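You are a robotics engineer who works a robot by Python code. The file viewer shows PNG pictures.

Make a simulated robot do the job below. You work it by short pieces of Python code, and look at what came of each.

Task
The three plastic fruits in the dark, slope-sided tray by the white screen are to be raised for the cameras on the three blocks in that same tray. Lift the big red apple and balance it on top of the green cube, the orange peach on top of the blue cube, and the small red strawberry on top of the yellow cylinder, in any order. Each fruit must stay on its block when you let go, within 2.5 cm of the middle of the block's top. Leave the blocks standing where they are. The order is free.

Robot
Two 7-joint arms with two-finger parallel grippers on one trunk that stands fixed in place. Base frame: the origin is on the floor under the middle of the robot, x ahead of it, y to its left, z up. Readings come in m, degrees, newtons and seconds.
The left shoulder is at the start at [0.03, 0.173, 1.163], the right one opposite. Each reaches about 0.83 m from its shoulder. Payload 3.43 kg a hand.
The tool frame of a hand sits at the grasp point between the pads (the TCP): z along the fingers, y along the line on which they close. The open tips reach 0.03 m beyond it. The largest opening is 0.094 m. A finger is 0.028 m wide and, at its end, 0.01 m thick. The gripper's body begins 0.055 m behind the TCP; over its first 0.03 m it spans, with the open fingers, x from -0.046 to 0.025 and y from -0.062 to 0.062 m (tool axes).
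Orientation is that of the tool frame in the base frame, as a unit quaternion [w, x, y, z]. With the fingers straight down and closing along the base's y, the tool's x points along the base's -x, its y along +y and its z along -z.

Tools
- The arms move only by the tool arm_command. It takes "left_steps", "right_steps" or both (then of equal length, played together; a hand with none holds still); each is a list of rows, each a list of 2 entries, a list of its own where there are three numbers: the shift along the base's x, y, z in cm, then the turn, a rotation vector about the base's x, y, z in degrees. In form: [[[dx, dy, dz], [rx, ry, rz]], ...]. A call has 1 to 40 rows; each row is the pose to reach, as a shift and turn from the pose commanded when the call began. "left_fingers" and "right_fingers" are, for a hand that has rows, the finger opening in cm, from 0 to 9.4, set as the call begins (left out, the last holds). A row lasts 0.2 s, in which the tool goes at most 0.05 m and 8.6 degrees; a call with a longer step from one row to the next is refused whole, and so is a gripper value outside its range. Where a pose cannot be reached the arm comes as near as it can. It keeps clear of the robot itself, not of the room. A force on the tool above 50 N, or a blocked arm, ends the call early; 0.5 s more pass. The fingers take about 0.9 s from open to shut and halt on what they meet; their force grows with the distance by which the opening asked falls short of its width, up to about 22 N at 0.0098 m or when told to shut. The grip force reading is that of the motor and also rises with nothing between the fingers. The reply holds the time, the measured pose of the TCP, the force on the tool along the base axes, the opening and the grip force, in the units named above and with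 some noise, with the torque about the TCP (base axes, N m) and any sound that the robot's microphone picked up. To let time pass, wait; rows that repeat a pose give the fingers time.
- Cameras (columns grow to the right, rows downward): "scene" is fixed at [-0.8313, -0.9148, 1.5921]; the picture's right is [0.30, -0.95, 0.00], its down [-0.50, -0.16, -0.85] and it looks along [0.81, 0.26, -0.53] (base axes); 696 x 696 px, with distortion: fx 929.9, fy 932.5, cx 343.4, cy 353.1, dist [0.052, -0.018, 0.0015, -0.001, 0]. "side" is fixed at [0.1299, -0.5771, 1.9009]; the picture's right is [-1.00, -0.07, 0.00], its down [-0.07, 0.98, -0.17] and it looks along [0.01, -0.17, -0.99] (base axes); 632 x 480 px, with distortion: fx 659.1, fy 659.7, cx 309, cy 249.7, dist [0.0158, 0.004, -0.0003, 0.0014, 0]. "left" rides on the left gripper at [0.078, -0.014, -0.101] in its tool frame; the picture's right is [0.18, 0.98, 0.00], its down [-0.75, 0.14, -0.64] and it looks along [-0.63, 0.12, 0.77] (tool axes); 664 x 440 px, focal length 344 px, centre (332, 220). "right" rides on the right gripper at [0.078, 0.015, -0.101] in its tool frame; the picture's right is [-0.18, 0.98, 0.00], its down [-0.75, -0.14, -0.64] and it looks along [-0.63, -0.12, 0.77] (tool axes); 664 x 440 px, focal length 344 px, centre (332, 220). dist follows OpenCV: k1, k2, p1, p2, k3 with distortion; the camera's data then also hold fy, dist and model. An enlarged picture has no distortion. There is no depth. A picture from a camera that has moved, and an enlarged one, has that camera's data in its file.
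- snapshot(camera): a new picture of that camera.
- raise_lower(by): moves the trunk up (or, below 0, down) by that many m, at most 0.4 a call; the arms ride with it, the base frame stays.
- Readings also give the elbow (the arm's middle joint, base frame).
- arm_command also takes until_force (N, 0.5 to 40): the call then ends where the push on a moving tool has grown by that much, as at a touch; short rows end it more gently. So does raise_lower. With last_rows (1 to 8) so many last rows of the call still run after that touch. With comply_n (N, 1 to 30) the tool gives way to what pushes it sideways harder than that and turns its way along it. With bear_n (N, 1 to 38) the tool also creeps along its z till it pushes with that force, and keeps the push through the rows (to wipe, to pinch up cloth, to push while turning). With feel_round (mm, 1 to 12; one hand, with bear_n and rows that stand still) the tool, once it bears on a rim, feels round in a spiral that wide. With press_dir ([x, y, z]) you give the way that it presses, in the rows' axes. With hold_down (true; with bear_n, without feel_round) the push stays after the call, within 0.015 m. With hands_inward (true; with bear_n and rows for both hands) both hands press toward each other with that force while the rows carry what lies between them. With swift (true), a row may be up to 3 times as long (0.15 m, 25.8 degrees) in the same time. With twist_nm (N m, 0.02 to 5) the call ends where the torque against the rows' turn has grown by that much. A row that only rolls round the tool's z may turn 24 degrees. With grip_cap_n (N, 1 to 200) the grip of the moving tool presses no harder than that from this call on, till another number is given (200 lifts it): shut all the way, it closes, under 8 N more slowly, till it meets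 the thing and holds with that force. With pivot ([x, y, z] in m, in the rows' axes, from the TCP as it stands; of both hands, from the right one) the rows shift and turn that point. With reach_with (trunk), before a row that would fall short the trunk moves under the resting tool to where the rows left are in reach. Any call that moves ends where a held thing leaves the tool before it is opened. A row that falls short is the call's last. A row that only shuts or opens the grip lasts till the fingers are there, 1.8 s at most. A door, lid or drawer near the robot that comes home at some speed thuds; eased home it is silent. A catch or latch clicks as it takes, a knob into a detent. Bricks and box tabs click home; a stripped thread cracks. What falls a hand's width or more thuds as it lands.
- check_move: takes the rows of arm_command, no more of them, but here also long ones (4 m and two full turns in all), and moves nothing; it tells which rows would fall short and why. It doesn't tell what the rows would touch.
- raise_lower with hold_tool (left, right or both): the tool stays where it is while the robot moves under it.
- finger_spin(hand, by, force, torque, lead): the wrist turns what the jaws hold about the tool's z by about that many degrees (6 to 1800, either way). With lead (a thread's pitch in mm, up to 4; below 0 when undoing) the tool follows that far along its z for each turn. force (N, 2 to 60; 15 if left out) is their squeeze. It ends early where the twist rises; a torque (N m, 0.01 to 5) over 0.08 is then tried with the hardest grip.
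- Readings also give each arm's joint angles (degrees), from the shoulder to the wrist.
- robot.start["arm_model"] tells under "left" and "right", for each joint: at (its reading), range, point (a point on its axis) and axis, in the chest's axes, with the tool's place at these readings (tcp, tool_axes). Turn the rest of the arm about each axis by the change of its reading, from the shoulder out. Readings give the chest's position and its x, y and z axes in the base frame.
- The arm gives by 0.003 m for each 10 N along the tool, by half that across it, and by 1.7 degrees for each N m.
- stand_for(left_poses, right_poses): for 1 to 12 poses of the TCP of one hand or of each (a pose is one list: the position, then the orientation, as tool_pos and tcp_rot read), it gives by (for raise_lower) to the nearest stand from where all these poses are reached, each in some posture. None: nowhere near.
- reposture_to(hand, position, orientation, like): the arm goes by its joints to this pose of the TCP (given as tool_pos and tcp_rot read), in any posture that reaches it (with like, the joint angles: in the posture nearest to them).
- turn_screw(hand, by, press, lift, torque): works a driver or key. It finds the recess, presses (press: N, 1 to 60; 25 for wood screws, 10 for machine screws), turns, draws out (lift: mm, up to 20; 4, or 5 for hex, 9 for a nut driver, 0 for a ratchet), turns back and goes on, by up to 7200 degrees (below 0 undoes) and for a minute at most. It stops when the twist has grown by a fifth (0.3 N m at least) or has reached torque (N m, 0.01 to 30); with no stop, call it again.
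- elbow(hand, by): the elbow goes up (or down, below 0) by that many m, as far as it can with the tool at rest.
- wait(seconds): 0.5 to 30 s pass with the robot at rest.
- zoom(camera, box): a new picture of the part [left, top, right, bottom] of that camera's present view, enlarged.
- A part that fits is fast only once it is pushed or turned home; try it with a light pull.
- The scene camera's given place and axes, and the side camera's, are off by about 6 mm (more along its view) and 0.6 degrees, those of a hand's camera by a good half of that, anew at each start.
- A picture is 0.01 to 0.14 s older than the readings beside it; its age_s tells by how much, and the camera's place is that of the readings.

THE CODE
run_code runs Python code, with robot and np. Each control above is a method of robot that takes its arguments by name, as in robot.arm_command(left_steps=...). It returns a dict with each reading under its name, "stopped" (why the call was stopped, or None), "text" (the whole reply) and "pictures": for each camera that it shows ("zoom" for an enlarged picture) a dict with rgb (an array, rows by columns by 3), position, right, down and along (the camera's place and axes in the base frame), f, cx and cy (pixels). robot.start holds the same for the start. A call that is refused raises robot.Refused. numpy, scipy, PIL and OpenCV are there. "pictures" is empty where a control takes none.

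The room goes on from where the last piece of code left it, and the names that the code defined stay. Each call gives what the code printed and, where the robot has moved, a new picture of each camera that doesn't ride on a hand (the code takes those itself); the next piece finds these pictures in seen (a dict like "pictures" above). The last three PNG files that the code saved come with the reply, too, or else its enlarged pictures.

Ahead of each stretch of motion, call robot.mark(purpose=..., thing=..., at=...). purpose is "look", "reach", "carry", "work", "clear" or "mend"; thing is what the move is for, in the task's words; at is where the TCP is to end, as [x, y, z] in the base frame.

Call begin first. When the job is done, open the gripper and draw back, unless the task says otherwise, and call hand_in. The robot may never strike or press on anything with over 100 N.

Request:
begin()

```text
The code runs in /workdir/runs/start0.
time_s: 0.0
left_tool_pos: [0.4261, -0.048, 1.0356]
left_tcp_rot: [0.001, 0.0, 1.0, 0.0]
left_ft_force: [0.0, 0.3, 0.2]
left_wrist_torque: [0.0, 0.01, 0.01]
left_grip_width: 0.0941
left_grip_force: 0.0
left_joint angles: [-41.6, 44.7, -15.4, 98.0, -8.8, 48.7, 36.0]
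left_elbow: [0.2236, 0.092, 1.4091]
right_tool_pos: [0.0377, -0.545, 1.0803]
right_tcp_rot: [0.0, 0.0, 1.0, 0.0]
right_ft_force: [-0.6, 0.4, 0.4]
right_wrist_torque: [0.0, -0.01, 0.0]
right_grip_width: 0.0939
right_grip_force: 0.0
right_joint angles: [79.0, -3.0, -9.2, 115.5, -1.5, 47.4, -87.5]
right_elbow: [0.0289, -0.3015, 1.4617]
trunk travel left (down, up): [-0.28, 0.13]
chest position: [-0.0001, -0.0001, 1.1632]
chest axes: [[1.0, -0.0004, 0.0], [0.0004, 1.0, 0.0], [0.0, 0.0, 1.0]]
at 0 s; pictures: scene, side
```

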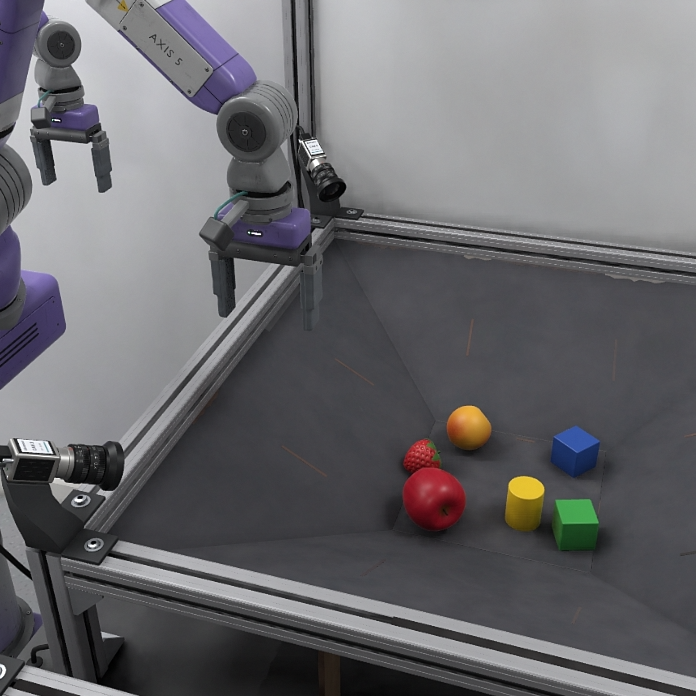

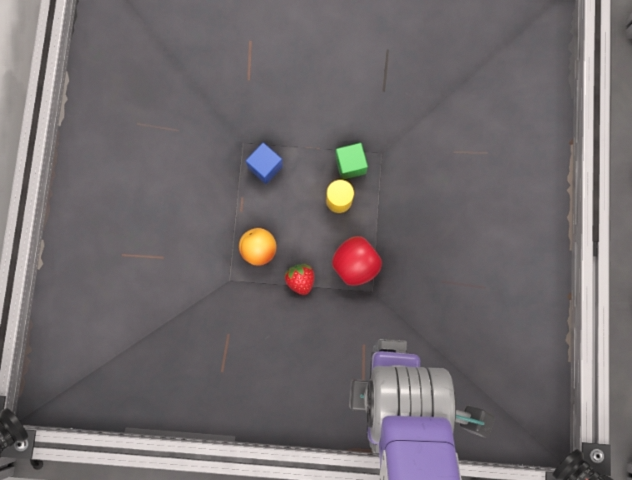

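```python
import numpy as np, cv2
from PIL import Image
print(robot.start.keys())
print(robot.start['arm_model'])
for k,v in robot.start['pictures'].items():
    print(k,{a:b for a,b in v.items() if a!='rgb'})
z1=robot.zoom(camera='scene',box=[385,375,625,615])
z2=robot.zoom(camera='side',box=[215,120,405,310])
s=robot.snapshot(camera='right')
for n,z in (('z1',z1),('z2',z2),('s',s)):
    for k,v in z['pictures'].items():
        print(n,k,v['rgb'].shape,{a:b for a,b in v.items() if a!='rgb'})
        Image.fromarray(v['rgb']).save(n+'.png')
```

```text
dict_keys(['stopped', 'text', 'time_s', 'left_tool_pos', 'left_tcp_rot', 'left_ft_force', 'left_wrist_torque', 'left_grip_width', 'left_grip_force', 'left_joint angles', 'left_elbow', 'right_tool_pos', 'right_tcp_rot', 'right_ft_force', 'right_wrist_torque', 'right_grip_width', 'right_grip_force', 'right_joint angles', 'right_elbow', 'trunk travel left (down, up)', 'chest position', 'chest axes', 'pictures', 'arm_model'])
{'left': {'at': [-41.59, 44.74, -15.37, 98.04, -8.81, 48.69, 35.98], 'range': [[-129.0, 129.0], [-84.0, 118.0], [-147.0, 147.0], [2.0, 147.0], [-164.0, 164.0], [-115.0, 115.0], [-172.0, 172.0]], 'point': [[0.03, 0.1192, -0.1485], [0.03, 0.1734, 0.0], [0.0809, 0.1546, 0.08], [0.2241, 0.0937, 0.2473], [0.3039, 0.0424, 0.2108], [0.4269, -0.047, 0.0772], [0.427, -0.047, 0.0072]], 'axis': [[0.0, 0.3429, 0.9394], [0.6638, 0.7026, -0.2565], [-0.5264, 0.1953, -0.8275], [0.4992, 0.8588, -0.1149], [-0.6078, 0.4416, 0.66], [0.5879, 0.8089, 0.0002], [-0.0003, 0.0, 1.0]], 'slides': [False, False, False, False, False, False, False], 'tcp': [0.427, -0.047, -0.1278], 'tool_axes': [[-1.0, 0.0004, -0.0003], [0.0004, 1.0, 0.0], [0.0003, 0.0, -1.0]]}, 'right': {'at': [78.96, -3.01, -9.22, 115.52, -1.47, 47.41, -87.46], 'range':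 [[-129.0, 129.0], [-84.0, 118.0], [-147.0, 147.0], [2.0, 147.0], [-164.0, 164.0], [-115.0, 115.0], [-172.0, 172.0]], 'point': [[0.03, -0.1192, -0.1485], [0.03, -0.1734, 0.0], [0.029, -0.2019, 0.0924], [0.0279, -0.3022, 0.2977], [0.0311, -0.3962, 0.2594], [0.0378, -0.5451, 0.1224], [0.0378, -0.5451, 0.0524]], 'axis': [[0.0, 0.3429, -0.9394], [0.9815, 0.1799, 0.0657], [-0.01, -0.2941, 0.9557], [0.9995, 0.0271, 0.0188], [0.0327, -0.7355, -0.6768], [0.999, 0.0444, 0.0], [0.0, 0.0, -1.0]], 'slides': [False, False, False, False, False, False, False], 'tcp': [0.0377, -0.5451, -0.0826], 'tool_axes': [[-1.0, 0.0, 0.0], [0.0, 1.0, 0.0], [0.0, 0.0, -1.0]]}}
scene {'position': array([-0.8313, -0.9148,  1.5921]), 'right': array([ 0.3035, -0.9528,  0.    ]), 'down': array([-0.5033, -0.1603, -0.8491]), 'along': array([ 0.809 ,  0.2577, -0.5283]), 'f': 929.9, 'cx': 343.4, 'cy': 353.1, 'fy': 932.5, 'dist': array([ 0.052 , -0.018 ,  0.0015, -0.001 ,  0.    ]), 'model': 'radial', 'age_s': 0.073}
right {'position': array([-0.0407, -0.5306,  1.1819]), 'right': array([1.840e-01, 9.829e-01, 4.000e-04]), 'down': array([ 0.7541, -0.1414,  0.6415]), 'along': array([ 0.6306, -0.1178, -0.7671]), 'f': 343.5, 'cx': 332.0, 'cy': 220.0, 'age_s': 0.039}
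left {'position': array([ 0.3494, -0.0613,  1.1358]), 'right': array([-1.819e-01,  9.834e-01, -6.000e-04]), 'down': array([0.7532, 0.1398, 0.6427]), 'along': array([ 0.6321,  0.1165, -0.7661]), 'f': 343.5, 'cx': 332.0, 'cy': 220.0, 'age_s': 0.048}
side {'position': array([ 0.1299, -0.5771,  1.9009]), 'right': array([-0.9974, -0.0722,  0.    ]), 'down': array([-0.0712,  0.983 , -0.1694]), 'along': array([ 0.0122, -0.169 , -0.9855]), 'f': 659.1, 'cx': 309.0, 'cy': 249.7, 'fy': 659.7, 'dist': array([ 0.0158,  0.004 , -0.0003,  0.0014,  0.    ]), 'model': 'radial', 'age_s': 0.07}
z1 zoom (696, 696, 3) {'position': array([-0.8313, -0.9148,  1.5921]), 'right': array([ 0.3035, -0.9528,  0.    ]), 'down': array([-0.5033, -0.1603, -0.8491]), 'along': array([ 0.809 ,  0.2577, -0.5283]), 'f': 2707.5, 'cx': -120.9, 'cy': -61.8, 'age_s': 0.073}
z2 zoom (479, 632, 3) {'position': array([ 0.1299, -0.5771,  1.9009]), 'right': array([-0.9974, -0.0722,  0.    ]), 'down': array([-0.0712,  0.983 , -0.1694]), 'along': array([ 0.0122, -0.169 , -0.9855]), 'f': 1663.5, 'cx': 313.6, 'cy': 326.8, 'age_s': 0.07}
s right (440, 664, 3) {'position': array([-0.0407, -0.5306,  1.1819]), 'right': array([1.840e-01, 9.829e-01, 4.000e-04]), 'down': array([ 0.7541, -0.1414,  0.6415]), 'along': array([ 0.6306, -0.1178, -0.7671]), 'f': 343.5, 'cx': 332.0, 'cy': 220.0, 'age_s': 0.039}
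at 0 s; pictures: z1.png, z2.png, s.png
```

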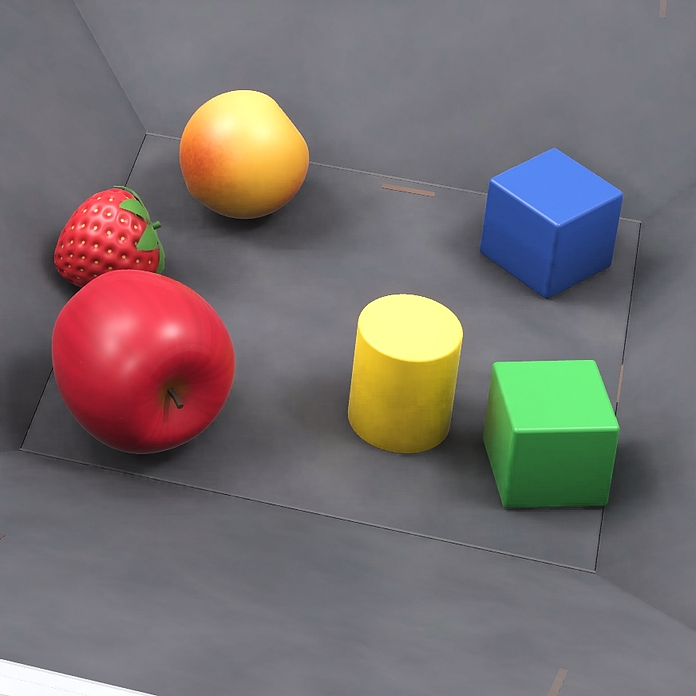

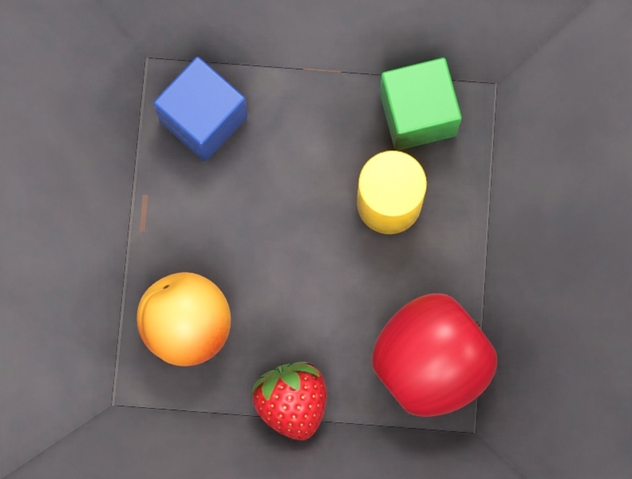

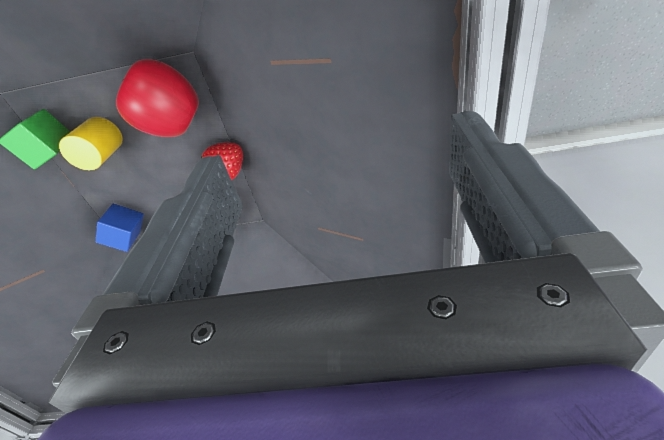

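```python
Z1=z1['pictures']['zoom'];Z2=z2['pictures']['zoom'];H0=s['pictures']['right']
def ray(c,u,v):
    fy=c.get('fy',c['f'])
    if 'dist' in c:
        K=np.array([[c['f'],0,c['cx']],[0,fy,c['cy']],[0,0,1.]])
        x,y=cv2.undistortPoints(np.array([[[u,v]]],float),K,np.array(c['dist']))[0,0]
    else: x=(u-c['cx'])/c['f'];y=(v-c['cy'])/fy
    d=np.array(c['along'])+x*np.array(c['right'])+y*np.array(c['down'])
    return np.array(c['position']),d/np.linalg.norm(d)
def tri(*obs):
    A=np.zeros((3,3));b=np.zeros(3);rs=[ray(*o) for o in obs]
    for p,d in rs:
        M=np.eye(3)-np.outer(d,d);A+=M;b+=M@p
    X=np.linalg.solve(A,b)
    return X,[float(np.linalg.norm(np.cross(X-p,d))) for p,d in rs]
def proj(c,X):
    r=np.array(X)-c['position'];z=r@c['along']
    return np.stack([c['cx']+c['f']*(r@c['right'])/z,c['cy']+c.get('fy',c['f'])*(r@c['down'])/z],-1)
def onz(c,u,v,z):
    p,d=ray(c,u,v);return p+d*(z-p[2])/d[2]
np.set_printoptions(precision=4,suppress=True)
pairs={'f++':((146,133),(113,405)),'f+-':((641,222),(147,58)),'f--':((596,571),(497,84)),'f-+':((21,449),(475,432)),
'b1':((554,148),(154,104)),'b2':((623,193),(198,57)),'b3':((558,224),(246,99)),'b4':((490,179),(201,147)),
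'g1':((493,362),(397,136)),'g2':((595,360),(381,73)),'g3':((618,429),(445,58)),'g4':((513,431),(461,120)),
'cyl':((410,327),(392.5,185)),'apple':((143,361),(435,355)),'peach':((244,154),(184,319)),'straw':((108,240),(290,400))}
for k,(a,b) in pairs.items(): print(k,*tri((Z1,*a),(Z2,*b)))
print(proj(H0,tri((Z1,410,327),(Z2,392.5,185))[0]),proj(H0,tri((Z1,143,361),(Z2,435,355))[0]))
za=robot.zoom(camera='right',box=[0,40,270,260])['pictures']['zoom']
zb=robot.zoom(camera='scene',box=[385,400,520,535])['pictures']['zoom']
zc=robot.zoom(camera='side',box=[230,200,390,320])['pictures']['zoom']
for n,z in (('za',za),('zb',zb),('zc',zc)): Image.fromarray(z['rgb']).save(n+'.png')
```

```text
f++ [ 0.2755 -0.7054  0.7796] [0.0004969150403791655, 0.0004969150403792945]
f+- [ 0.2741 -0.9511  0.7816] [0.0005595664053443542, 0.0005595664053443384]
f-- [ 0.0282 -0.9503  0.7825] [0.00020894344402244355, 0.00020894344402199559]
f-+ [ 0.0297 -0.7053  0.78  ] [0.00010818505507141156, 0.00010818505507151158]
b1 [ 0.2611 -0.9051  0.8248] [0.00031994064175684114, 0.000319940641756934]
b2 [ 0.2342 -0.9395  0.8255] [0.0006002916817189453, 0.0006002916817190424]
b3 [ 0.1996 -0.9126  0.8265] [0.00016497952904749794, 0.0001649795290476429]
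b4 [ 0.2273 -0.8783  0.8244] [0.0003064937262644794, 0.00030649372626431124]
g1 [ 0.0969 -0.8954  0.8239] [0.00016665311594831655, 0.0001666531159484331]
g2 [ 0.1104 -0.9375  0.8252] [0.00043001183228513117, 0.00043001183228507197]
g3 [ 0.068  -0.9506  0.8261] [0.000620355051899868, 0.0006203550519000222]
g4 [ 0.0547 -0.9089  0.8249] [0.00023545564519988, 0.00023545564519989048]
cyl [ 0.098  -0.8589  0.8332] [6.799458497270038e-05, 6.799458497266513e-05]
apple [ 0.0621 -0.7503  0.8152] [0.00012269164350320758, 0.000122691643503104]
peach [ 0.2296 -0.7626  0.8115] [0.00040596274202197067, 0.00040596274202184187]
straw [ 0.1553 -0.714   0.8031] [0.0010270547108048645, 0.0010270547108050185]
[ 72.5658 156.5619] [149.8766 103.0117]
at 0 s; pictures: za.png, zb.png, zc.png
```

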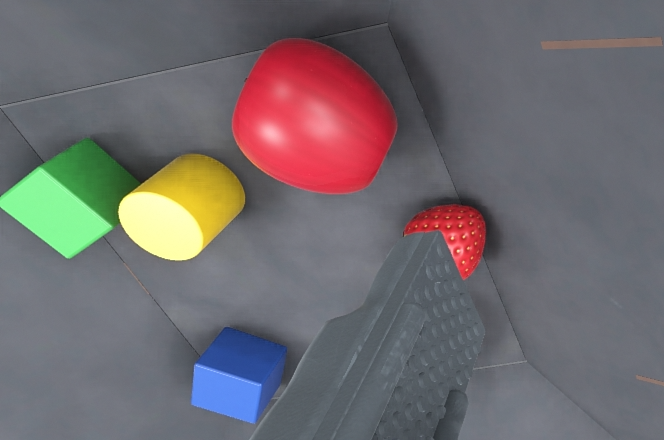

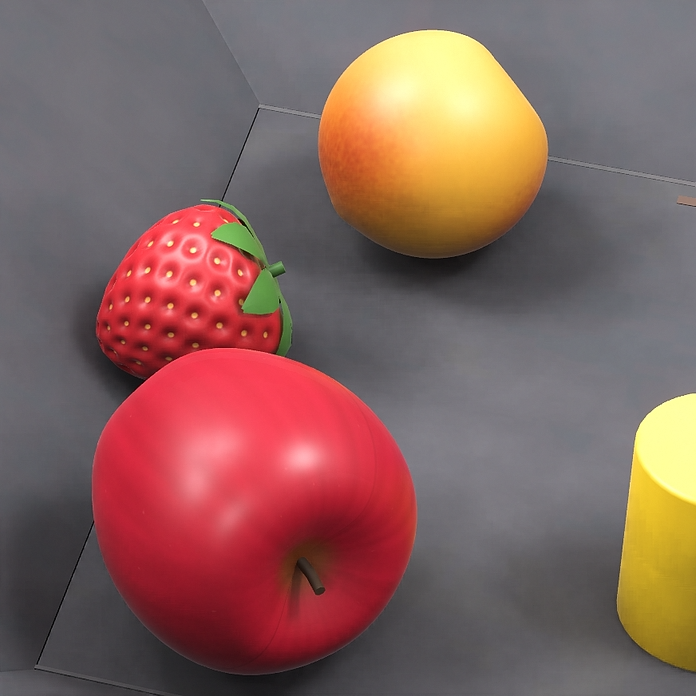

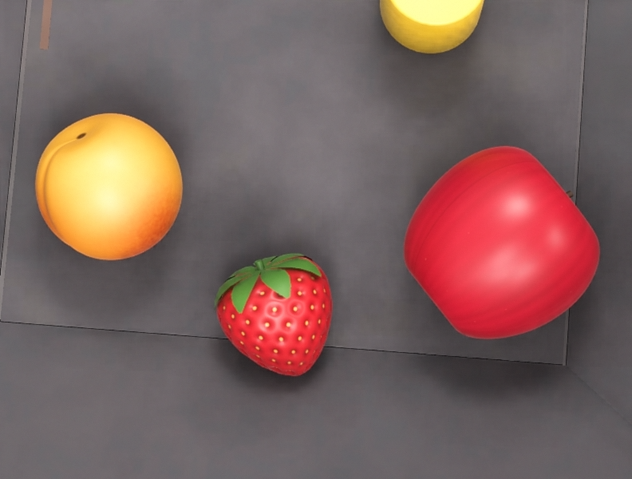

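```python
zg=robot.zoom(camera='scene',box=[180,170,350,340])['pictures']['zoom']
zh=robot.zoom(camera='side',box=[335,325,505,455])['pictures']['zoom']
zl=robot.zoom(camera='scene',box=[10,75,135,200])['pictures']['zoom']
for n,z in (('zg',zg),('zh',zh),('zl',zl)): Image.fromarray(z['rgb']).save(n+'.png')
for nm,c,T in (('zg',zg,robot.start['right_tool_pos']),('zh',zh,robot.start['right_tool_pos']),('zl',zl,robot.start['left_tool_pos']),('H0',H0,robot.start['right_tool_pos'])):
    T=np.array(T)
    print(nm,[ (sy,proj(c,T+[0,sy,-0.03]).round(1)) for sy in (-0.057,-0.047,0.047,0.057)])
```

```text
zg [(-0.057, array([546.5, 650.8])), (-0.047, array([513. , 645.3])), (0.047, array([204.9, 595.2])), (0.057, array([173., 590.]))]
zh [(-0.057, array([178.7,  87.6])), (-0.047, array([177.1, 116.8])), (0.047, array([162.3, 397.2])), (0.057, array([160.7, 427.7]))]
zl [(-0.057, array([531.2, 647.8])), (-0.047, array([501.1, 643.9])), (0.047, array([223.2, 607.6])), (0.057, array([194.1, 603.8]))]
H0 [(-0.057, array([211.3, 187.1])), (-0.047, array([231.8, 183.8])), (0.047, array([440.8, 149.9])), (0.057, array([464.9, 146. ]))]
at 0 s; pictures: zg.png, zh.png, zl.png
```

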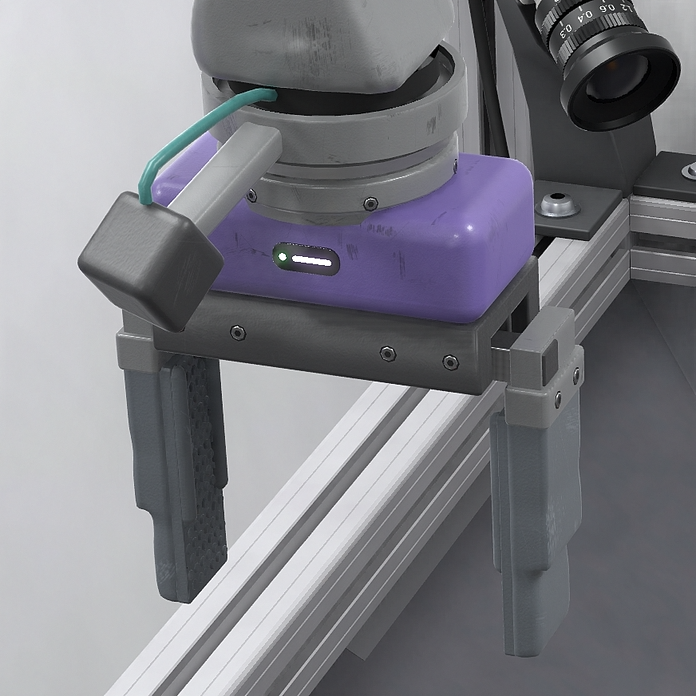

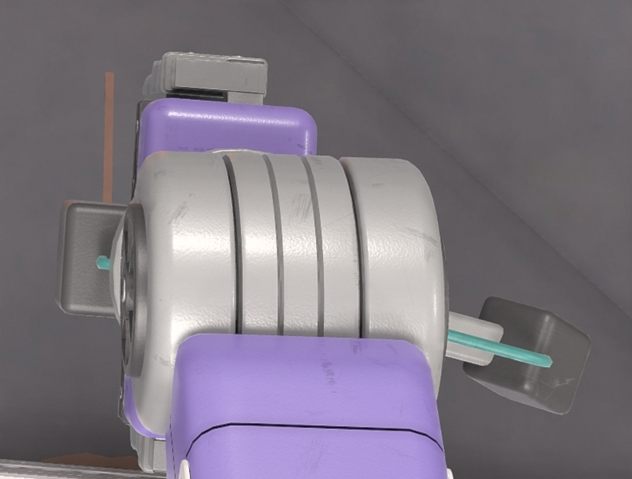

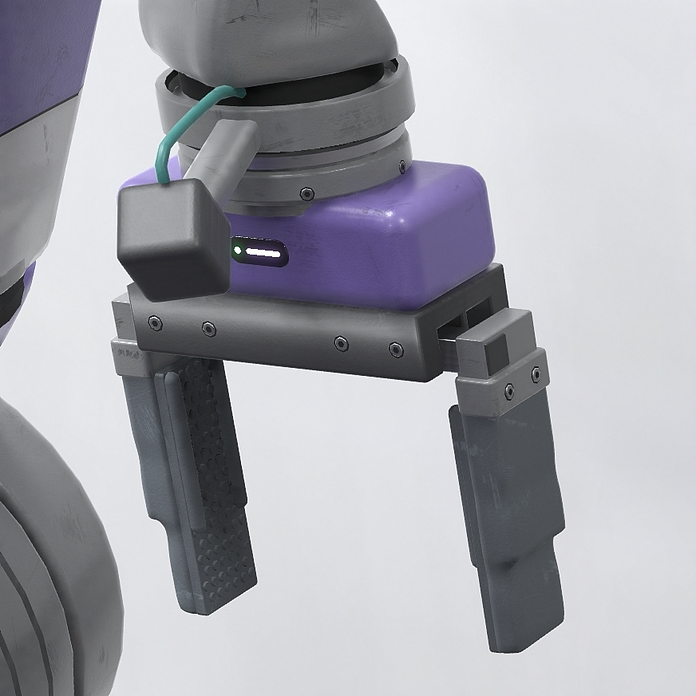

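```python
SC=robot.start['pictures']['scene'];SD=robot.start['pictures']['side']
print(tri((SC,94,545),(SD,597,456)))
print(tri((SC,316,220),(SD,22,445)), tri((SC,352,212),(SD,22,445)))
# tape marks on the near slope
print(tri((SC,283,446),(SD,363,378)),tri((SC,327,477),(SD,364,345)))
print(tri((SC,335,359),(SD,223,373)),tri((SC,374,385),(SD,228,335)))
print(tri((SC,472,319),(SD,122,255)),tri((SC,468,355),(SD,165,258)))
from scipy.spatial.transform import Rotation as Rot, Slerp
from scipy.optimize import least_squares
AM=robot.start['arm_model']['right']
def fk(q,cz=1.1632):
    R=np.eye(3);t=np.zeros(3);pts=[]
    for i in range(7):
        p=np.array(AM['point'][i]);a=np.array(AM['axis'][i]);a=a/np.linalg.norm(a)
        pts.append(R@p+t+[0,0,cz])
        Ri=Rot.from_rotvec(a*np.radians(q[i]-AM['at'][i])).as_matrix()
        t=t+R@(p-Ri@p);R=R@Ri
    return R@np.array(AM['tcp'])+t+[0,0,cz],R@np.array(AM['tool_axes']).T,np.array(pts)
def toolR(az,tilt):
    a=np.radians(az);t=np.radians(tilt);h=np.array([np.cos(a),np.sin(a),0]);u=np.array([0,0,1.])
    z=h*np.sin(t)-u*np.cos(t);x=h*np.cos(t)+u*np.sin(t)
    return np.stack([x,np.cross(z,x),z],1)
rng=np.array(AM['range'])
def ik(P,R,q0,cz):
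    def f(q):
        p,r,_=fk(q,cz)
        return np.r_[(p-P)*1000,Rot.from_matrix(r@R.T).as_rotvec()*300,(q-q0)*0.01]
    s=least_squares(f,np.clip(q0,rng[:,0]+3.1,rng[:,1]-3.1),bounds=(rng[:,0]+3,rng[:,1]-3))
    return s.x,np.linalg.norm(s.fun[:6])
q0=np.array(AM['at'])
for cz in (1.163,1.12,1.08,1.04):
    print('cz',cz)
    for nm,P,az,tl in (('apick',[.062,-.75,.82],225,50),('aplace',[.082,-.92,.865],256,50),('aplace',[.082,-.92,.865],256,55),('aplace',[.082,-.92,.865],265,50),('ppick',[.23,-.755,.816],265,52),('pplace',[.23,-.902,.86],275,52),('spick',[.152,-.707,.815],275,30),('splace',[.098,-.85,.868],260,30)):
        q,e=ik(np.array(P),toolR(az,tl),q0,cz)
        pts=fk(q,cz)[2]
        print(nm,az,tl,q.round(0),round(e,1),pts[3].round(3),pts[5].round(3))
```

```text
(array([-0.2699, -0.4832,  0.9619]), [0.001563016904906082, 0.0015630169049060964])
(array([ 0.5139, -0.4389,  0.9639]), [0.00022120781143288243, 0.00022120781143305872]) (array([ 0.5141, -0.4702,  0.9832]), [0.029394150858919207, 0.029394150858919093])
(array([ 0.0444, -0.5582,  0.8669]), [0.0027418876224382474, 0.0027418876224383003]) (array([ 0.0441, -0.613 ,  0.8304]), [0.0009154970706275107, 0.0009154970706274246])
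(array([ 0.2614, -0.5532,  0.8658]), [0.00062066236540996, 0.0006206623654100316]) (array([ 0.2635, -0.6127,  0.8309]), [0.0005275229986806892, 0.0005275229986808101])
(array([ 0.4383, -0.7234,  0.8663]), [0.001165922873693612, 0.0011659228736938464]) (array([ 0.377 , -0.7294,  0.8372]), [0.0006323314078545331, 0.0006323314078544808])
cz 1.163
apick 225 50 [ 44.  74. -58.  77. -23.  15. -70.] 0.0 [ 0.237 -0.423  1.15 ] [ 0.173 -0.639  0.952]
aplace 256 50 [  79.   77.  -20.   18.  -25.   23. -127.] 0.1 [ 0.081 -0.485  1.089] [ 0.12  -0.768  0.997]
aplace 256 55 [  74.   75.  -33.   29.  -33.   13. -107.] 0.0 [ 0.101 -0.485  1.106] [ 0.123 -0.757  0.983]
aplace 265 50 [  82.   71.   -9.   31.  -32.   11. -135.] 0.0 [ 0.071 -0.493  1.123] [ 0.096 -0.763  0.997]
ppick 265 52 [  69.   59.    6.   80. -134.   41.  -32.] 0.0 [ 0.138 -0.477  1.197] [ 0.244 -0.594  0.942]
pplace 275 52 [  70.   78.  -15.   20.  -29.   15. -136.] 0.0 [ 0.131 -0.473  1.089] [ 0.216 -0.741  0.986]
spick 275 30 [  58.   50.  -27.   93.  -29.  -11. -131.] 0.0 [ 0.16  -0.457  1.252] [ 0.143 -0.605  0.992]
splace 260 30 [  81.   58.   -0.   49.  -26.   26. -142.] 0.0 [ 0.073 -0.493  1.196] [ 0.116 -0.749  1.045]
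cz 1.12
apick 225 50 [ 41.  67. -59.  82. -25.  15. -72.] 0.0 [ 0.239 -0.42   1.145] [ 0.173 -0.639  0.952]
aplace 256 50 [  76.   66.  -19.   34.  -31.   18. -123.] 0.0 [ 0.093 -0.491  1.11 ] [ 0.12  -0.768  0.997]
aplace 256 55 [  70.   67.  -34.   40.  -34.   11. -108.] 0.0 [ 0.114 -0.486  1.111] [ 0.123 -0.757  0.983]
aplace 265 50 [  81.   63.   -9.   40.  -35.   10. -133.] 0.0 [ 0.073 -0.495  1.128] [ 0.096 -0.763  0.997]
ppick 265 52 [  70.   52.    7.   85. -131.   41.  -35.] 0.0 [ 0.13  -0.473  1.192] [ 0.244 -0.594  0.942]
pplace 275 52 [  67.   67.  -16.   36.  -36.   11. -128.] 0.0 [ 0.14  -0.478  1.109] [ 0.216 -0.741  0.986]
spick 275 30 [  57.   43.  -26.   97.  -32.   -8. -131.] 0.0 [ 0.149 -0.447  1.247] [ 0.143 -0.605  0.992]
splace 260 30 [  82.   52.    0.   53.  -25.   28. -143.] 0.0 [ 0.071 -0.488  1.186] [ 0.116 -0.749  1.045]
cz 1.08
apick 225 50 [ 39.  61. -59.  86. -29.  16. -73.] 0.0 [ 0.236 -0.416  1.142] [ 0.173 -0.639  0.952]
aplace 256 50 [  75.   60.  -18.   40.  -32.   19. -124.] 0.0 [ 0.094 -0.49   1.107] [ 0.12  -0.768  0.997]
aplace 256 55 [  69.   60.  -32.   46.  -35.   11. -110.] 0.0 [ 0.116 -0.485  1.108] [ 0.123 -0.757  0.983]
aplace 265 50 [  81.   56.   -7.   45.  -35.   11. -135.] 0.0 [ 0.071 -0.492  1.122] [ 0.096 -0.763  0.997]
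ppick 265 52 [  69.   46.    8.   89. -128.   40.  -39.] 0.0 [ 0.125 -0.465  1.185] [ 0.244 -0.594  0.942]
pplace 275 52 [  67.   60.  -15.   42.  -38.   11. -129.] 0.0 [ 0.139 -0.478  1.107] [ 0.216 -0.741  0.986]
spick 275 30 [  58.   36.  -24.  100.  -37.   -4. -129.] 0.0 [ 0.134 -0.436  1.24 ] [ 0.143 -0.605  0.992]
splace 260 30 [  82.   47.    1.   55.  -24.   31. -145.] 0.0 [ 0.069 -0.482  1.173] [ 0.116 -0.749  1.045]
cz 1.04
apick 225 50 [ 38.  53. -58.  88. -36.  19. -72.] 0.0 [ 0.224 -0.413  1.141] [ 0.173 -0.639  0.952]
aplace 256 50 [  75.   54.  -15.   43.  -33.   21. -126.] 0.0 [ 0.092 -0.487  1.097] [ 0.12  -0.768  0.997]
aplace 256 55 [  70.   54.  -28.   49.  -37.   13. -113.] 0.0 [ 0.112 -0.481  1.1  ] [ 0.123 -0.757  0.983]
aplace 265 50 [  82.   51.   -5.   48.  -34.   14. -138.] 0.0 [ 0.067 -0.488  1.111] [ 0.096 -0.763  0.997]
ppick 265 52 [  68.   40.    7.   92. -124.   38.  -42.] 0.0 [ 0.12  -0.454  1.176] [ 0.244 -0.594  0.942]
pplace 275 52 [  67.   55.  -12.   45.  -38.   13. -131.] 0.0 [ 0.135 -0.475  1.098] [ 0.216 -0.741  0.986]
spick 275 30 [  61.   30.  -19.  101.  -43.    2. -126.] 0.0 [ 0.113 -0.424  1.229] [ 0.143 -0.605  0.992]
splace 260 30 [  82.   43.    1.   55.  -23.   35. -147.] 0.0 [ 0.067 -0.474  1.155] [ 0.116 -0.749  1.045]
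at 0 s; pictures: none, as the robot has not moved
```

```python
from scipy import ndimage as ndi
OBJ={'apple':[.0621,-.7503,.8152],'peach':[.2296,-.7626,.8115],'straw':[.1553,-.714,.8031],'green':[.0825,-.923,.803],'blue':[.2305,-.909,.803],'cyl':[.098,-.8589,.807]}
def score(rgb,nm):
    r,g,b=[rgb[...,i].astype(float) for i in range(3)]
    if nm=='apple': return (r-np.maximum(g,b))/(r+g+b+30)
    if nm=='straw': return (np.maximum(r,g)-b)/(r+g+b+30)
    if nm in('peach','cyl'): return (r-b)/(r+g+b+30)
    if nm=='green': return (g-np.maximum(r,b))/(r+g+b+30)
    if nm=='blue': return (b-r)/(r+g+b+30)
def mask(c,nm,X=None):
    rgb=cv2.GaussianBlur(c['rgb'],(0,0),0.7);hsv=cv2.cvtColor(rgb,cv2.COLOR_RGB2HSV);h=hsv[...,0].astype(int)*2
    m=score(rgb,nm)>0.085
    if nm=='apple': m&=(h>325)|(h<25)
    if nm=='cyl': m&=(h>42)&(h<75)
    if nm=='peach': m&=(h>5)&(h<65)
    if nm=='straw': m&=(h>325)|(h<30)|((h>80)&(h<135))
    if nm=='green': m&=(h>95)&(h<160)
    m=ndi.binary_fill_holes(ndi.binary_closing(m,iterations=2));m=ndi.binary_opening(m,iterations=3)
    L,n=ndi.label(m);u,v=proj(c,OBJ[nm] if X is None else X)
    ys,xs=np.nonzero(m);i=np.argmin((xs-u)**2+(ys-v)**2)
    return L==L[ys[i],xs[i]]
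def zoom_at(cam,c0,X,half):
    u,v=proj(c0,X);H,W=c0['rgb'].shape[:2];hw=half*W/H
    u=np.clip(u,hw,W-hw);v=np.clip(v,half,H-half)
    z=robot.zoom(camera=cam,box=[int(u-hw),int(v-half),int(u+hw),int(v+half)])['pictures']['zoom'];z['cam']=cam
    return z
V=[]
for nm,X in OBJ.items():
    for cam,c0,half in (('scene',SC,58),('side',SD,40),('right',H0,55)):
        if cam=='right' and nm in('peach','straw'): continue
        z=zoom_at(cam,c0,X,half);V.append([nm,z,mask(z,nm)])
def sheet(V,fn,w=330,n=4):
    ims=[]
    for nm,z,m in [v[:3] for v in V]:
        im=z['rgb'].copy();cs,_=cv2.findContours(m.astype(np.uint8),cv2.RETR_EXTERNAL,cv2.CHAIN_APPROX_NONE)
        cv2.drawContours(im,cs,-1,(0,255,255),1)
        ys,xs=np.nonzero(m);cx,cy=(xs.min()+xs.max())//2,(ys.min()+ys.max())//2;r=max(np.ptp(xs),np.ptp(ys))//2+15
        ims.append(np.array(Image.fromarray(im).crop((cx-r,cy-r,cx+r,cy+r)).resize((w,w))))
    while len(ims)%n: ims.append(np.zeros((w,w,3),np.uint8))
    Image.fromarray(np.vstack([np.hstack(ims[i:i+n]) for i in range(0,len(ims),n)])).save(fn)
sheet(V,'sheet.png',300)
Image.fromarray(robot.start['pictures']['left']['rgb']).save('left.png')
```

```text
at 0 s; pictures: sheet.png, left.png
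```

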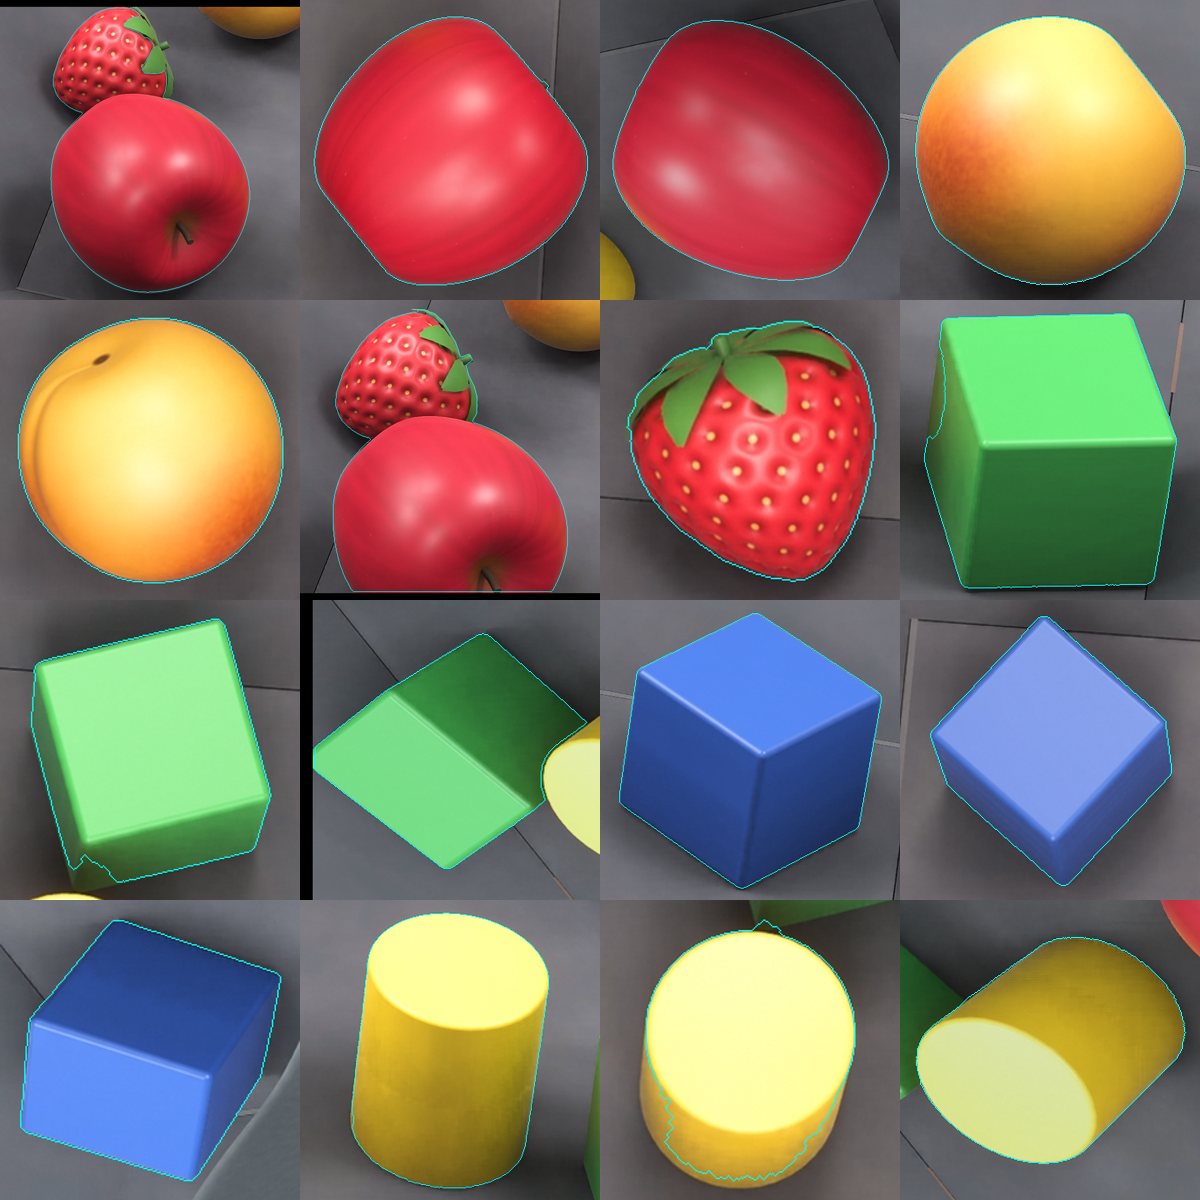

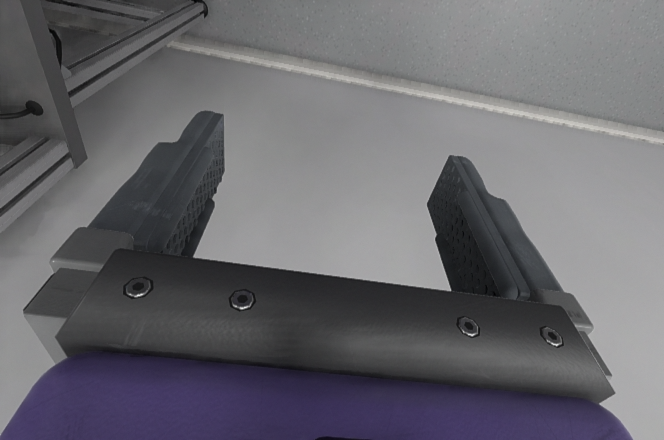

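```python
def mask(c,nm,X=None,cut=None):
    rgb=cv2.GaussianBlur(c['rgb'],(0,0),0.7);hsv=cv2.cvtColor(rgb,cv2.COLOR_RGB2HSV);h=hsv[...,0].astype(int)*2
    m=score(rgb,nm)>0.10
    if nm=='apple': m&=(h>325)|(h<25)
    if nm=='cyl': m&=(h>30)&(h<68)
    if nm=='peach': m&=(h>5)&(h<65)
    if nm=='straw': m&=(h>325)|(h<30)|((h>80)&(h<135))
    if nm=='green': m&=(h>70)&(h<160)
    if cut is not None: m&=cut
    m=ndi.binary_fill_holes(ndi.binary_closing(m,iterations=2));m=ndi.binary_opening(m,iterations=3)
    if nm in('apple','peach','straw','cyl'):
        k=int(0.008*c['f']/np.linalg.norm(np.array(OBJ[nm] if X is None else X)-c['position']))|1
        m=cv2.morphologyEx(m.astype(np.uint8),cv2.MORPH_OPEN,cv2.getStructuringElement(cv2.MORPH_ELLIPSE,(k,k)))>0
    L,n=ndi.label(m);u,v=proj(c,OBJ[nm] if X is None else X)
    ys,xs=np.nonzero(m);i=np.argmin((xs-u)**2+(ys-v)**2)
    return L==L[ys[i],xs[i]]
def disc(c,X,r):
    u,v=proj(c,X);rr=r*c['f']/((np.array(X)-c['position'])@c['along']);yy,xx=np.mgrid[:c['rgb'].shape[0],:c['rgb'].shape[1]]
    return (xx-u)**2+(yy-v)**2<rr**2
def planes(c,m,bad=None,N=48):
    cs,_=cv2.findContours(m.astype(np.uint8),cv2.RETR_EXTERNAL,cv2.CHAIN_APPROX_NONE);p=max(cs,key=len)[:,0,:]
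    xy=(p-[c['cx'],c['cy']])/c['f'];out=[];H,W=m.shape
    for a in np.arange(N)*2*np.pi/N:
        d=np.array([np.cos(a),np.sin(a)]);s=xy@d;i=s.argmax()
        if min(p[i,0],p[i,1],W-1-p[i,0],H-1-p[i,1])<5: continue
        if bad is not None and bad[p[i,1],p[i,0]]: continue
        n=np.r_[d,-s[i]];out.append(n/np.linalg.norm(n))
    return np.array(out)
for v in V:
    nm,z=v[:2];cut=bad=None
    if z['cam']=='scene' and nm=='apple': cut=disc(z,OBJ['apple'],0.0415);bad=disc(z,OBJ['straw'],0.032)
    if z['cam']=='scene' and nm=='straw': cut=~disc(z,OBJ['apple'],0.043);bad=disc(z,OBJ['apple'],0.047)
    v[2]=mask(z,nm,cut=cut);v[3:]=[planes(z,v[2],bad)]
from numpy.polynomial import legendre as LG
def Rc(c):
    M=np.stack([c['right'],c['down'],c['along']],1);U,_,Wt=np.linalg.svd(M);return U@Wt
CAL={k:np.zeros(6) for k in('scene','side','right')}
def campose(c,cal=None):
    d=(cal or CAL)[c['cam']];R=c.setdefault('R0',None)
    if R is None: R=c['R0']=Rc(c)
    return c['position']+R@d[:3],R@Rot.from_rotvec(d[3:]).as_matrix()
def fix(c,cam=None):
    if cam: c['cam']=cam
    p,R=campose(c);o=dict(c);o.update(position=p,right=R[:,0],down=R[:,1],along=R[:,2]);return o
def axis(az,el): return np.array([np.cos(az)*np.cos(el),np.sin(az)*np.cos(el),np.sin(el)])
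M0={'floor':np.array([0.781]),'green':np.array([.0825,-.923,np.radians(17.5),.045]),'blue':np.array([.2305,-.909,np.radians(52),.045]),'cyl':np.array([.098,-.859,.022,.053]),
'apple':np.r_[OBJ['apple'],np.radians(225),0.05,.038,np.zeros(6)],'peach':np.r_[OBJ['peach'],np.radians(300),0.6,.0305,np.zeros(6)],'straw':np.r_[OBJ['straw'],np.radians(291),0.4,.024,np.zeros(6)]}
def supp(nm,M,n):
    p=M[nm];fl=M['floor'][0]
    if nm in('green','blue'):
        b=0.0018;c,s=np.cos(p[2]),np.sin(p[2]);a=p[3]/2-b
        return n@[p[0],p[1],fl+p[3]/2]+a*(abs(n@[c,s,0])+abs(n@[-s,c,0])+abs(n[:,2]))+b
    if nm=='cyl':
        b=0.001
        return n@[p[0],p[1],fl+p[3]/2]+(p[2]-b)*np.hypot(n[:,0],n[:,1])+(p[3]/2-b)*abs(n[:,2])+b
    return n@p[:3]+LG.legval(n@axis(p[3],p[4]),np.r_[p[5],0,p[6:]])
PTS=[] # known points: (cam dict,(u,v),X,sigma m)
def ba(V,M0):
    keys=list(M0);sz=np.cumsum([18]+[len(M0[k]) for k in keys])
    def un(x): return {k:x[6*i:6*i+6] for i,k in enumerate(CAL)},{k:x[sz[i]:sz[i+1]] for i,k in enumerate(keys)}
    def f(x,det=False):
        cal,M=un(x);r=[]
        for nm,z,m,pl in V:
            p,R=campose(z,cal);n=pl@R.T;e=(supp(nm,M,n)-n@p)
            if det: print(nm,z['cam'],len(e),'rms mm %.2f mean %.2f'%(1000*e.std(),1000*e.mean()))
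            e=e/0.0004;r.append(0.5*np.sign(e)*np.sqrt(2*(np.sqrt(1+e*e)-1)))
        for k in cal:
            s=0.58 if k=='right' else 1
            r.append(cal[k]/(s*np.array([.003,.003,.005,.006,.006,.006])))
        for c,uv,X,sg in PTS:
            p,R=campose(c,cal);q=R.T@(X-p);r.append((q[:2]-q[2]*(np.array(uv)-[c['cx'],c['cy']])/c['f'])/sg)
        for k in('apple','peach','straw'): r.append(M[k][6:]/0.003)
        return np.concatenate(r)
    x0=np.concatenate([CAL[k] for k in CAL]+[M0[k] for k in keys])
    s=least_squares(f,x0,x_scale=0.01);f(s.x,True)
    cal,M=un(s.x);sd=un(np.sqrt(np.diag(np.linalg.pinv(s.jac.T@s.jac))))
    for k in cal: print(k,cal[k][:3]*1000,np.degrees(cal[k][3:]))
    for k in M: print(k,M[k],'sd',sd[1][k][:3])
    return cal,M
cal,M=ba(V,M0)
zf1=robot.zoom(camera='right',box=[140,135,306,245])['pictures']['zoom'];zf2=robot.zoom(camera='right',box=[390,95,556,205])['pictures']['zoom']
T=np.array(robot.start['right_tool_pos']);ims=[]
for c,sy in((zf1,-1),(zf2,1)):
    im=np.clip(c['rgb']*1.8,0,255).astype(np.uint8).copy()
    for sx in(-.014,.014):
        for yy in(.047,.057):
            u,v=proj(c,T+[sx,sy*yy,-.03]);cv2.circle(im,(int(u),int(v)),2,(0,255,0),-1);print(sy,sx,yy,u,v)
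    ims.append(im)
Image.fromarray(np.vstack(ims)).save('f.png')
```

```text
apple scene 38 rms mm 0.66 mean 0.10
apple side 48 rms mm 1.62 mean -0.24
apple right 48 rms mm 0.82 mean 0.09
peach scene 48 rms mm 0.42 mean 0.10
peach side 48 rms mm 0.23 mean -0.04
straw scene 31 rms mm 0.88 mean -0.12
straw side 48 rms mm 0.91 mean 0.20
green scene 48 rms mm 0.22 mean -0.17
green side 48 rms mm 1.35 mean 0.65
green right 36 rms mm 2.47 mean 1.49
blue scene 48 rms mm 0.11 mean 0.01
blue side 48 rms mm 0.14 mean -0.01
blue right 48 rms mm 0.15 mean -0.04
cyl scene 48 rms mm 0.24 mean 0.05
cyl side 48 rms mm 0.33 mean -0.24
cyl right 48 rms mm 0.25 mean 0.14
scene [-0.7676  2.0161  0.0055] [ 0.0871 -0.2222  0.2044]
side [1.0837 3.3687 4.438 ] [-0.2151 -0.1204 -0.1952]
right [-0.9573  1.6395 -0.8935] [-0.0927  0.006   0.0977]
floor [0.7774] sd [0.0037]
green [ 0.0836 -0.9178  0.3261  0.0442] sd [0.0026 0.0026 0.0077]
blue [ 0.2322 -0.9027  0.9131  0.0446] sd [0.003  0.0026 0.0069]
cyl [ 0.0992 -0.853   0.0228  0.0522] sd [0.0026 0.0024 0.0002]
apple [ 0.0633 -0.7437  0.8133  7.3443 -4.3873  0.0398  0.0008  0.0018  0.0021
 -0.0002 -0.0011 -0.0018] sd [0.0024 0.0021 0.0038]
peach [ 0.2308 -0.7553  0.8077 -1.7812  1.8476  0.031  -0.0003  0.0007  0.0001
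 -0.0009 -0.0006  0.0001] sd [0.003  0.0023 0.0037]
straw [ 0.153  -0.7094  0.8009  9.9747  1.2049  0.0262  0.0014  0.0015 -0.0007
 -0.0033 -0.0026  0.0041] sd [0.0028 0.0022 0.0046]
-1 -0.014 0.047 319.58335757267383 89.0190816936611
-1 -0.014 0.057 233.04197705810407 103.94703835224666
-1 0.014 0.047 409.6849886861398 289.9643106380079
-1 0.014 0.057 331.62606944680965 301.90773442641614
1 -0.014 0.047 205.43774284653676 96.21361694885167
1 -0.014 0.057 308.1331737056353 78.4991671471027
1 0.014 0.047 201.2938207534777 328.84401012450235
1 0.014 0.057 292.19833148637497 314.93514350758073
at 0 s; pictures: f.png
```

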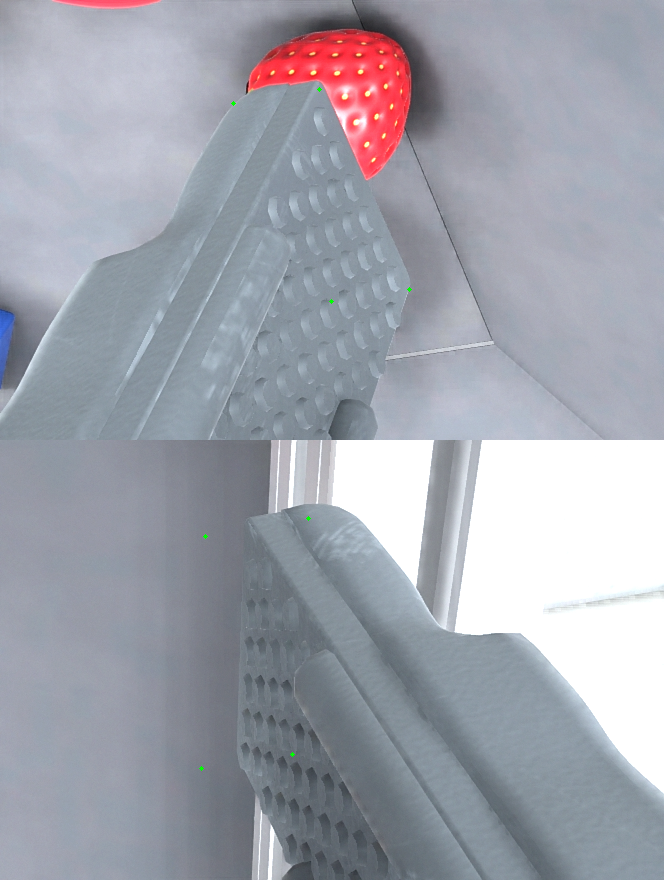

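```python
zf1['cam']=zf2['cam']='right'
g=0.0485
PTS[:]=[(zf1,(321,82),T+[-.014,-g,-.03],.0007),(zf1,(409,289),T+[.014,-g,-.03],.0007),(zf2,(247,78),T+[-.014,g,-.03],.0007),(zf2,(238,320),T+[.014,g,-.03],.0007)]
for v in V:
    nm,z=v[:2]
    if nm=='green' and z['cam']!='scene':
        cm=mask(z,'cyl');v[2]=mask(z,nm,cut=~ndi.binary_dilation(cm,iterations=4));v[3]=planes(z,v[2],ndi.binary_dilation(cm,iterations=12))
AX0={k:M0[k][3:5].copy() for k in('apple','peach','straw')}
def ba(V,M0,verbose=True):
    keys=list(M0);sz=np.cumsum([18]+[len(M0[k]) for k in keys])
    def un(x): return {k:x[6*i:6*i+6] for i,k in enumerate(CAL)},{k:x[sz[i]:sz[i+1]] for i,k in enumerate(keys)}
    def f(x,det=False):
        cal,M=un(x);r=[]
        for nm,z,m,pl in V:
            p,R=campose(z,cal);n=pl@R.T;e=(supp(nm,M,n)-n@p)
            if det: print(nm,z['cam'],len(e),'rms %.2f mean %.2f'%(1000*e.std(),1000*e.mean()),end='; ')
            e=e/0.0004;r.append(0.5*np.sign(e)*np.sqrt(2*(np.sqrt(1+e*e)-1)))
        for k in cal:
            s=0.58 if k=='right' else 1
            r.append(cal[k]/(s*np.array([.003,.003,.005,.006,.006,.006])))
        for c,uv,X,sg in PTS:
            p,R=campose(c,cal);q=R.T@(X-p);r.append((q[:2]-q[2]*(np.array(uv)-[c['cx'],c['cy']])/c['f'])/sg)
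        for k in('apple','peach','straw'): r.append(M[k][6:]/0.002);r.append((M[k][3:5]-AX0[k])/0.12)
        return np.concatenate(r)
    x0=np.concatenate([CAL[k] for k in CAL]+[M0[k] for k in keys])
    s=least_squares(f,x0,x_scale='jac');f(s.x,verbose);print()
    cal,M=un(s.x);sd=un(np.sqrt(np.diag(np.linalg.pinv(s.jac.T@s.jac))))
    for k in cal: print(k,cal[k][:3]*1000,np.degrees(cal[k][3:]))
    for k in M: print(k,M[k],'sd',sd[1][k][:3], np.degrees(M[k][3:5]) if k in AX0 else '')
    return cal,M
M0['apple'][6:]=[-.001,0,-.002,0,-.001,0]
cal,M=ba(V,M0);CAL.update(cal)
print(robot.stand_for(right_poses=[list(P)+list(np.roll(Rot.from_matrix(toolR(az,tl)).as_quat(),1)) for P,az,tl in (([.062,-.74,.82],225,48),([.083,-.915,.865],256,48),([.083,-.915,.90],256,48),([.23,-.895,.86],275,50),([.23,-.895,.89],275,50))])['text'])
```

```text
apple scene 38 rms 0.35 mean 0.18; apple side 48 rms 0.38 mean -0.16; apple right 48 rms 0.24 mean 0.08; peach scene 48 rms 0.19 mean 0.09; peach side 48 rms 0.17 mean -0.07; straw scene 31 rms 0.22 mean 0.05; straw side 48 rms 0.18 mean -0.02; green scene 48 rms 0.19 mean -0.06; green side 44 rms 1.30 mean 0.58; green right 24 rms 0.53 mean 0.07; blue scene 48 rms 0.09 mean 0.01; blue side 48 rms 0.13 mean 0.03; blue right 48 rms 0.13 mean -0.06; cyl scene 48 rms 0.19 mean 0.06; cyl side 48 rms 0.32 mean -0.22; cyl right 48 rms 0.21 mean 0.10; 
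scene [ 0.6424  2.6587 -3.4702] [-0.0657 -0.1901  0.1849]
side [1.1603 2.5199 6.0835] [-0.1399 -0.118  -0.194 ]
right [-1.5672  0.8879  1.6921] [ 0.0844 -0.1403  0.0965]
floor [0.7723] sd [0.0025] 
green [ 0.0836 -0.9213  0.3268  0.0445] sd [0.0014 0.0019 0.0074] 
blue [ 0.2326 -0.9064  0.9128  0.0448] sd [0.0018 0.0019 0.0067] 
cyl [ 0.0991 -0.8565  0.0229  0.0528] sd [0.0013 0.0016 0.0001] 
apple [ 0.0629 -0.7458  0.8086  3.8719  0.1216  0.0398  0.0011 -0.0018 -0.0022
  0.0003 -0.0011 -0.0002] sd [0.0011 0.0012 0.0023] [221.8448   6.9653]
peach [ 0.2306 -0.7585  0.8035  5.2488  0.6547  0.0313 -0.     -0.0007 -0.0005
 -0.0005 -0.0004 -0.0005] sd [0.0017 0.0013 0.0025] [300.7314  37.5107]
straw [ 0.1555 -0.7119  0.7944  5.1607  0.3948  0.0253  0.001  -0.0034 -0.0001
 -0.0006 -0.0006  0.    ] sd [0.0014 0.0012 0.0025] [295.6837  22.6187]
by: None
at 0 s; pictures: scene, side
```

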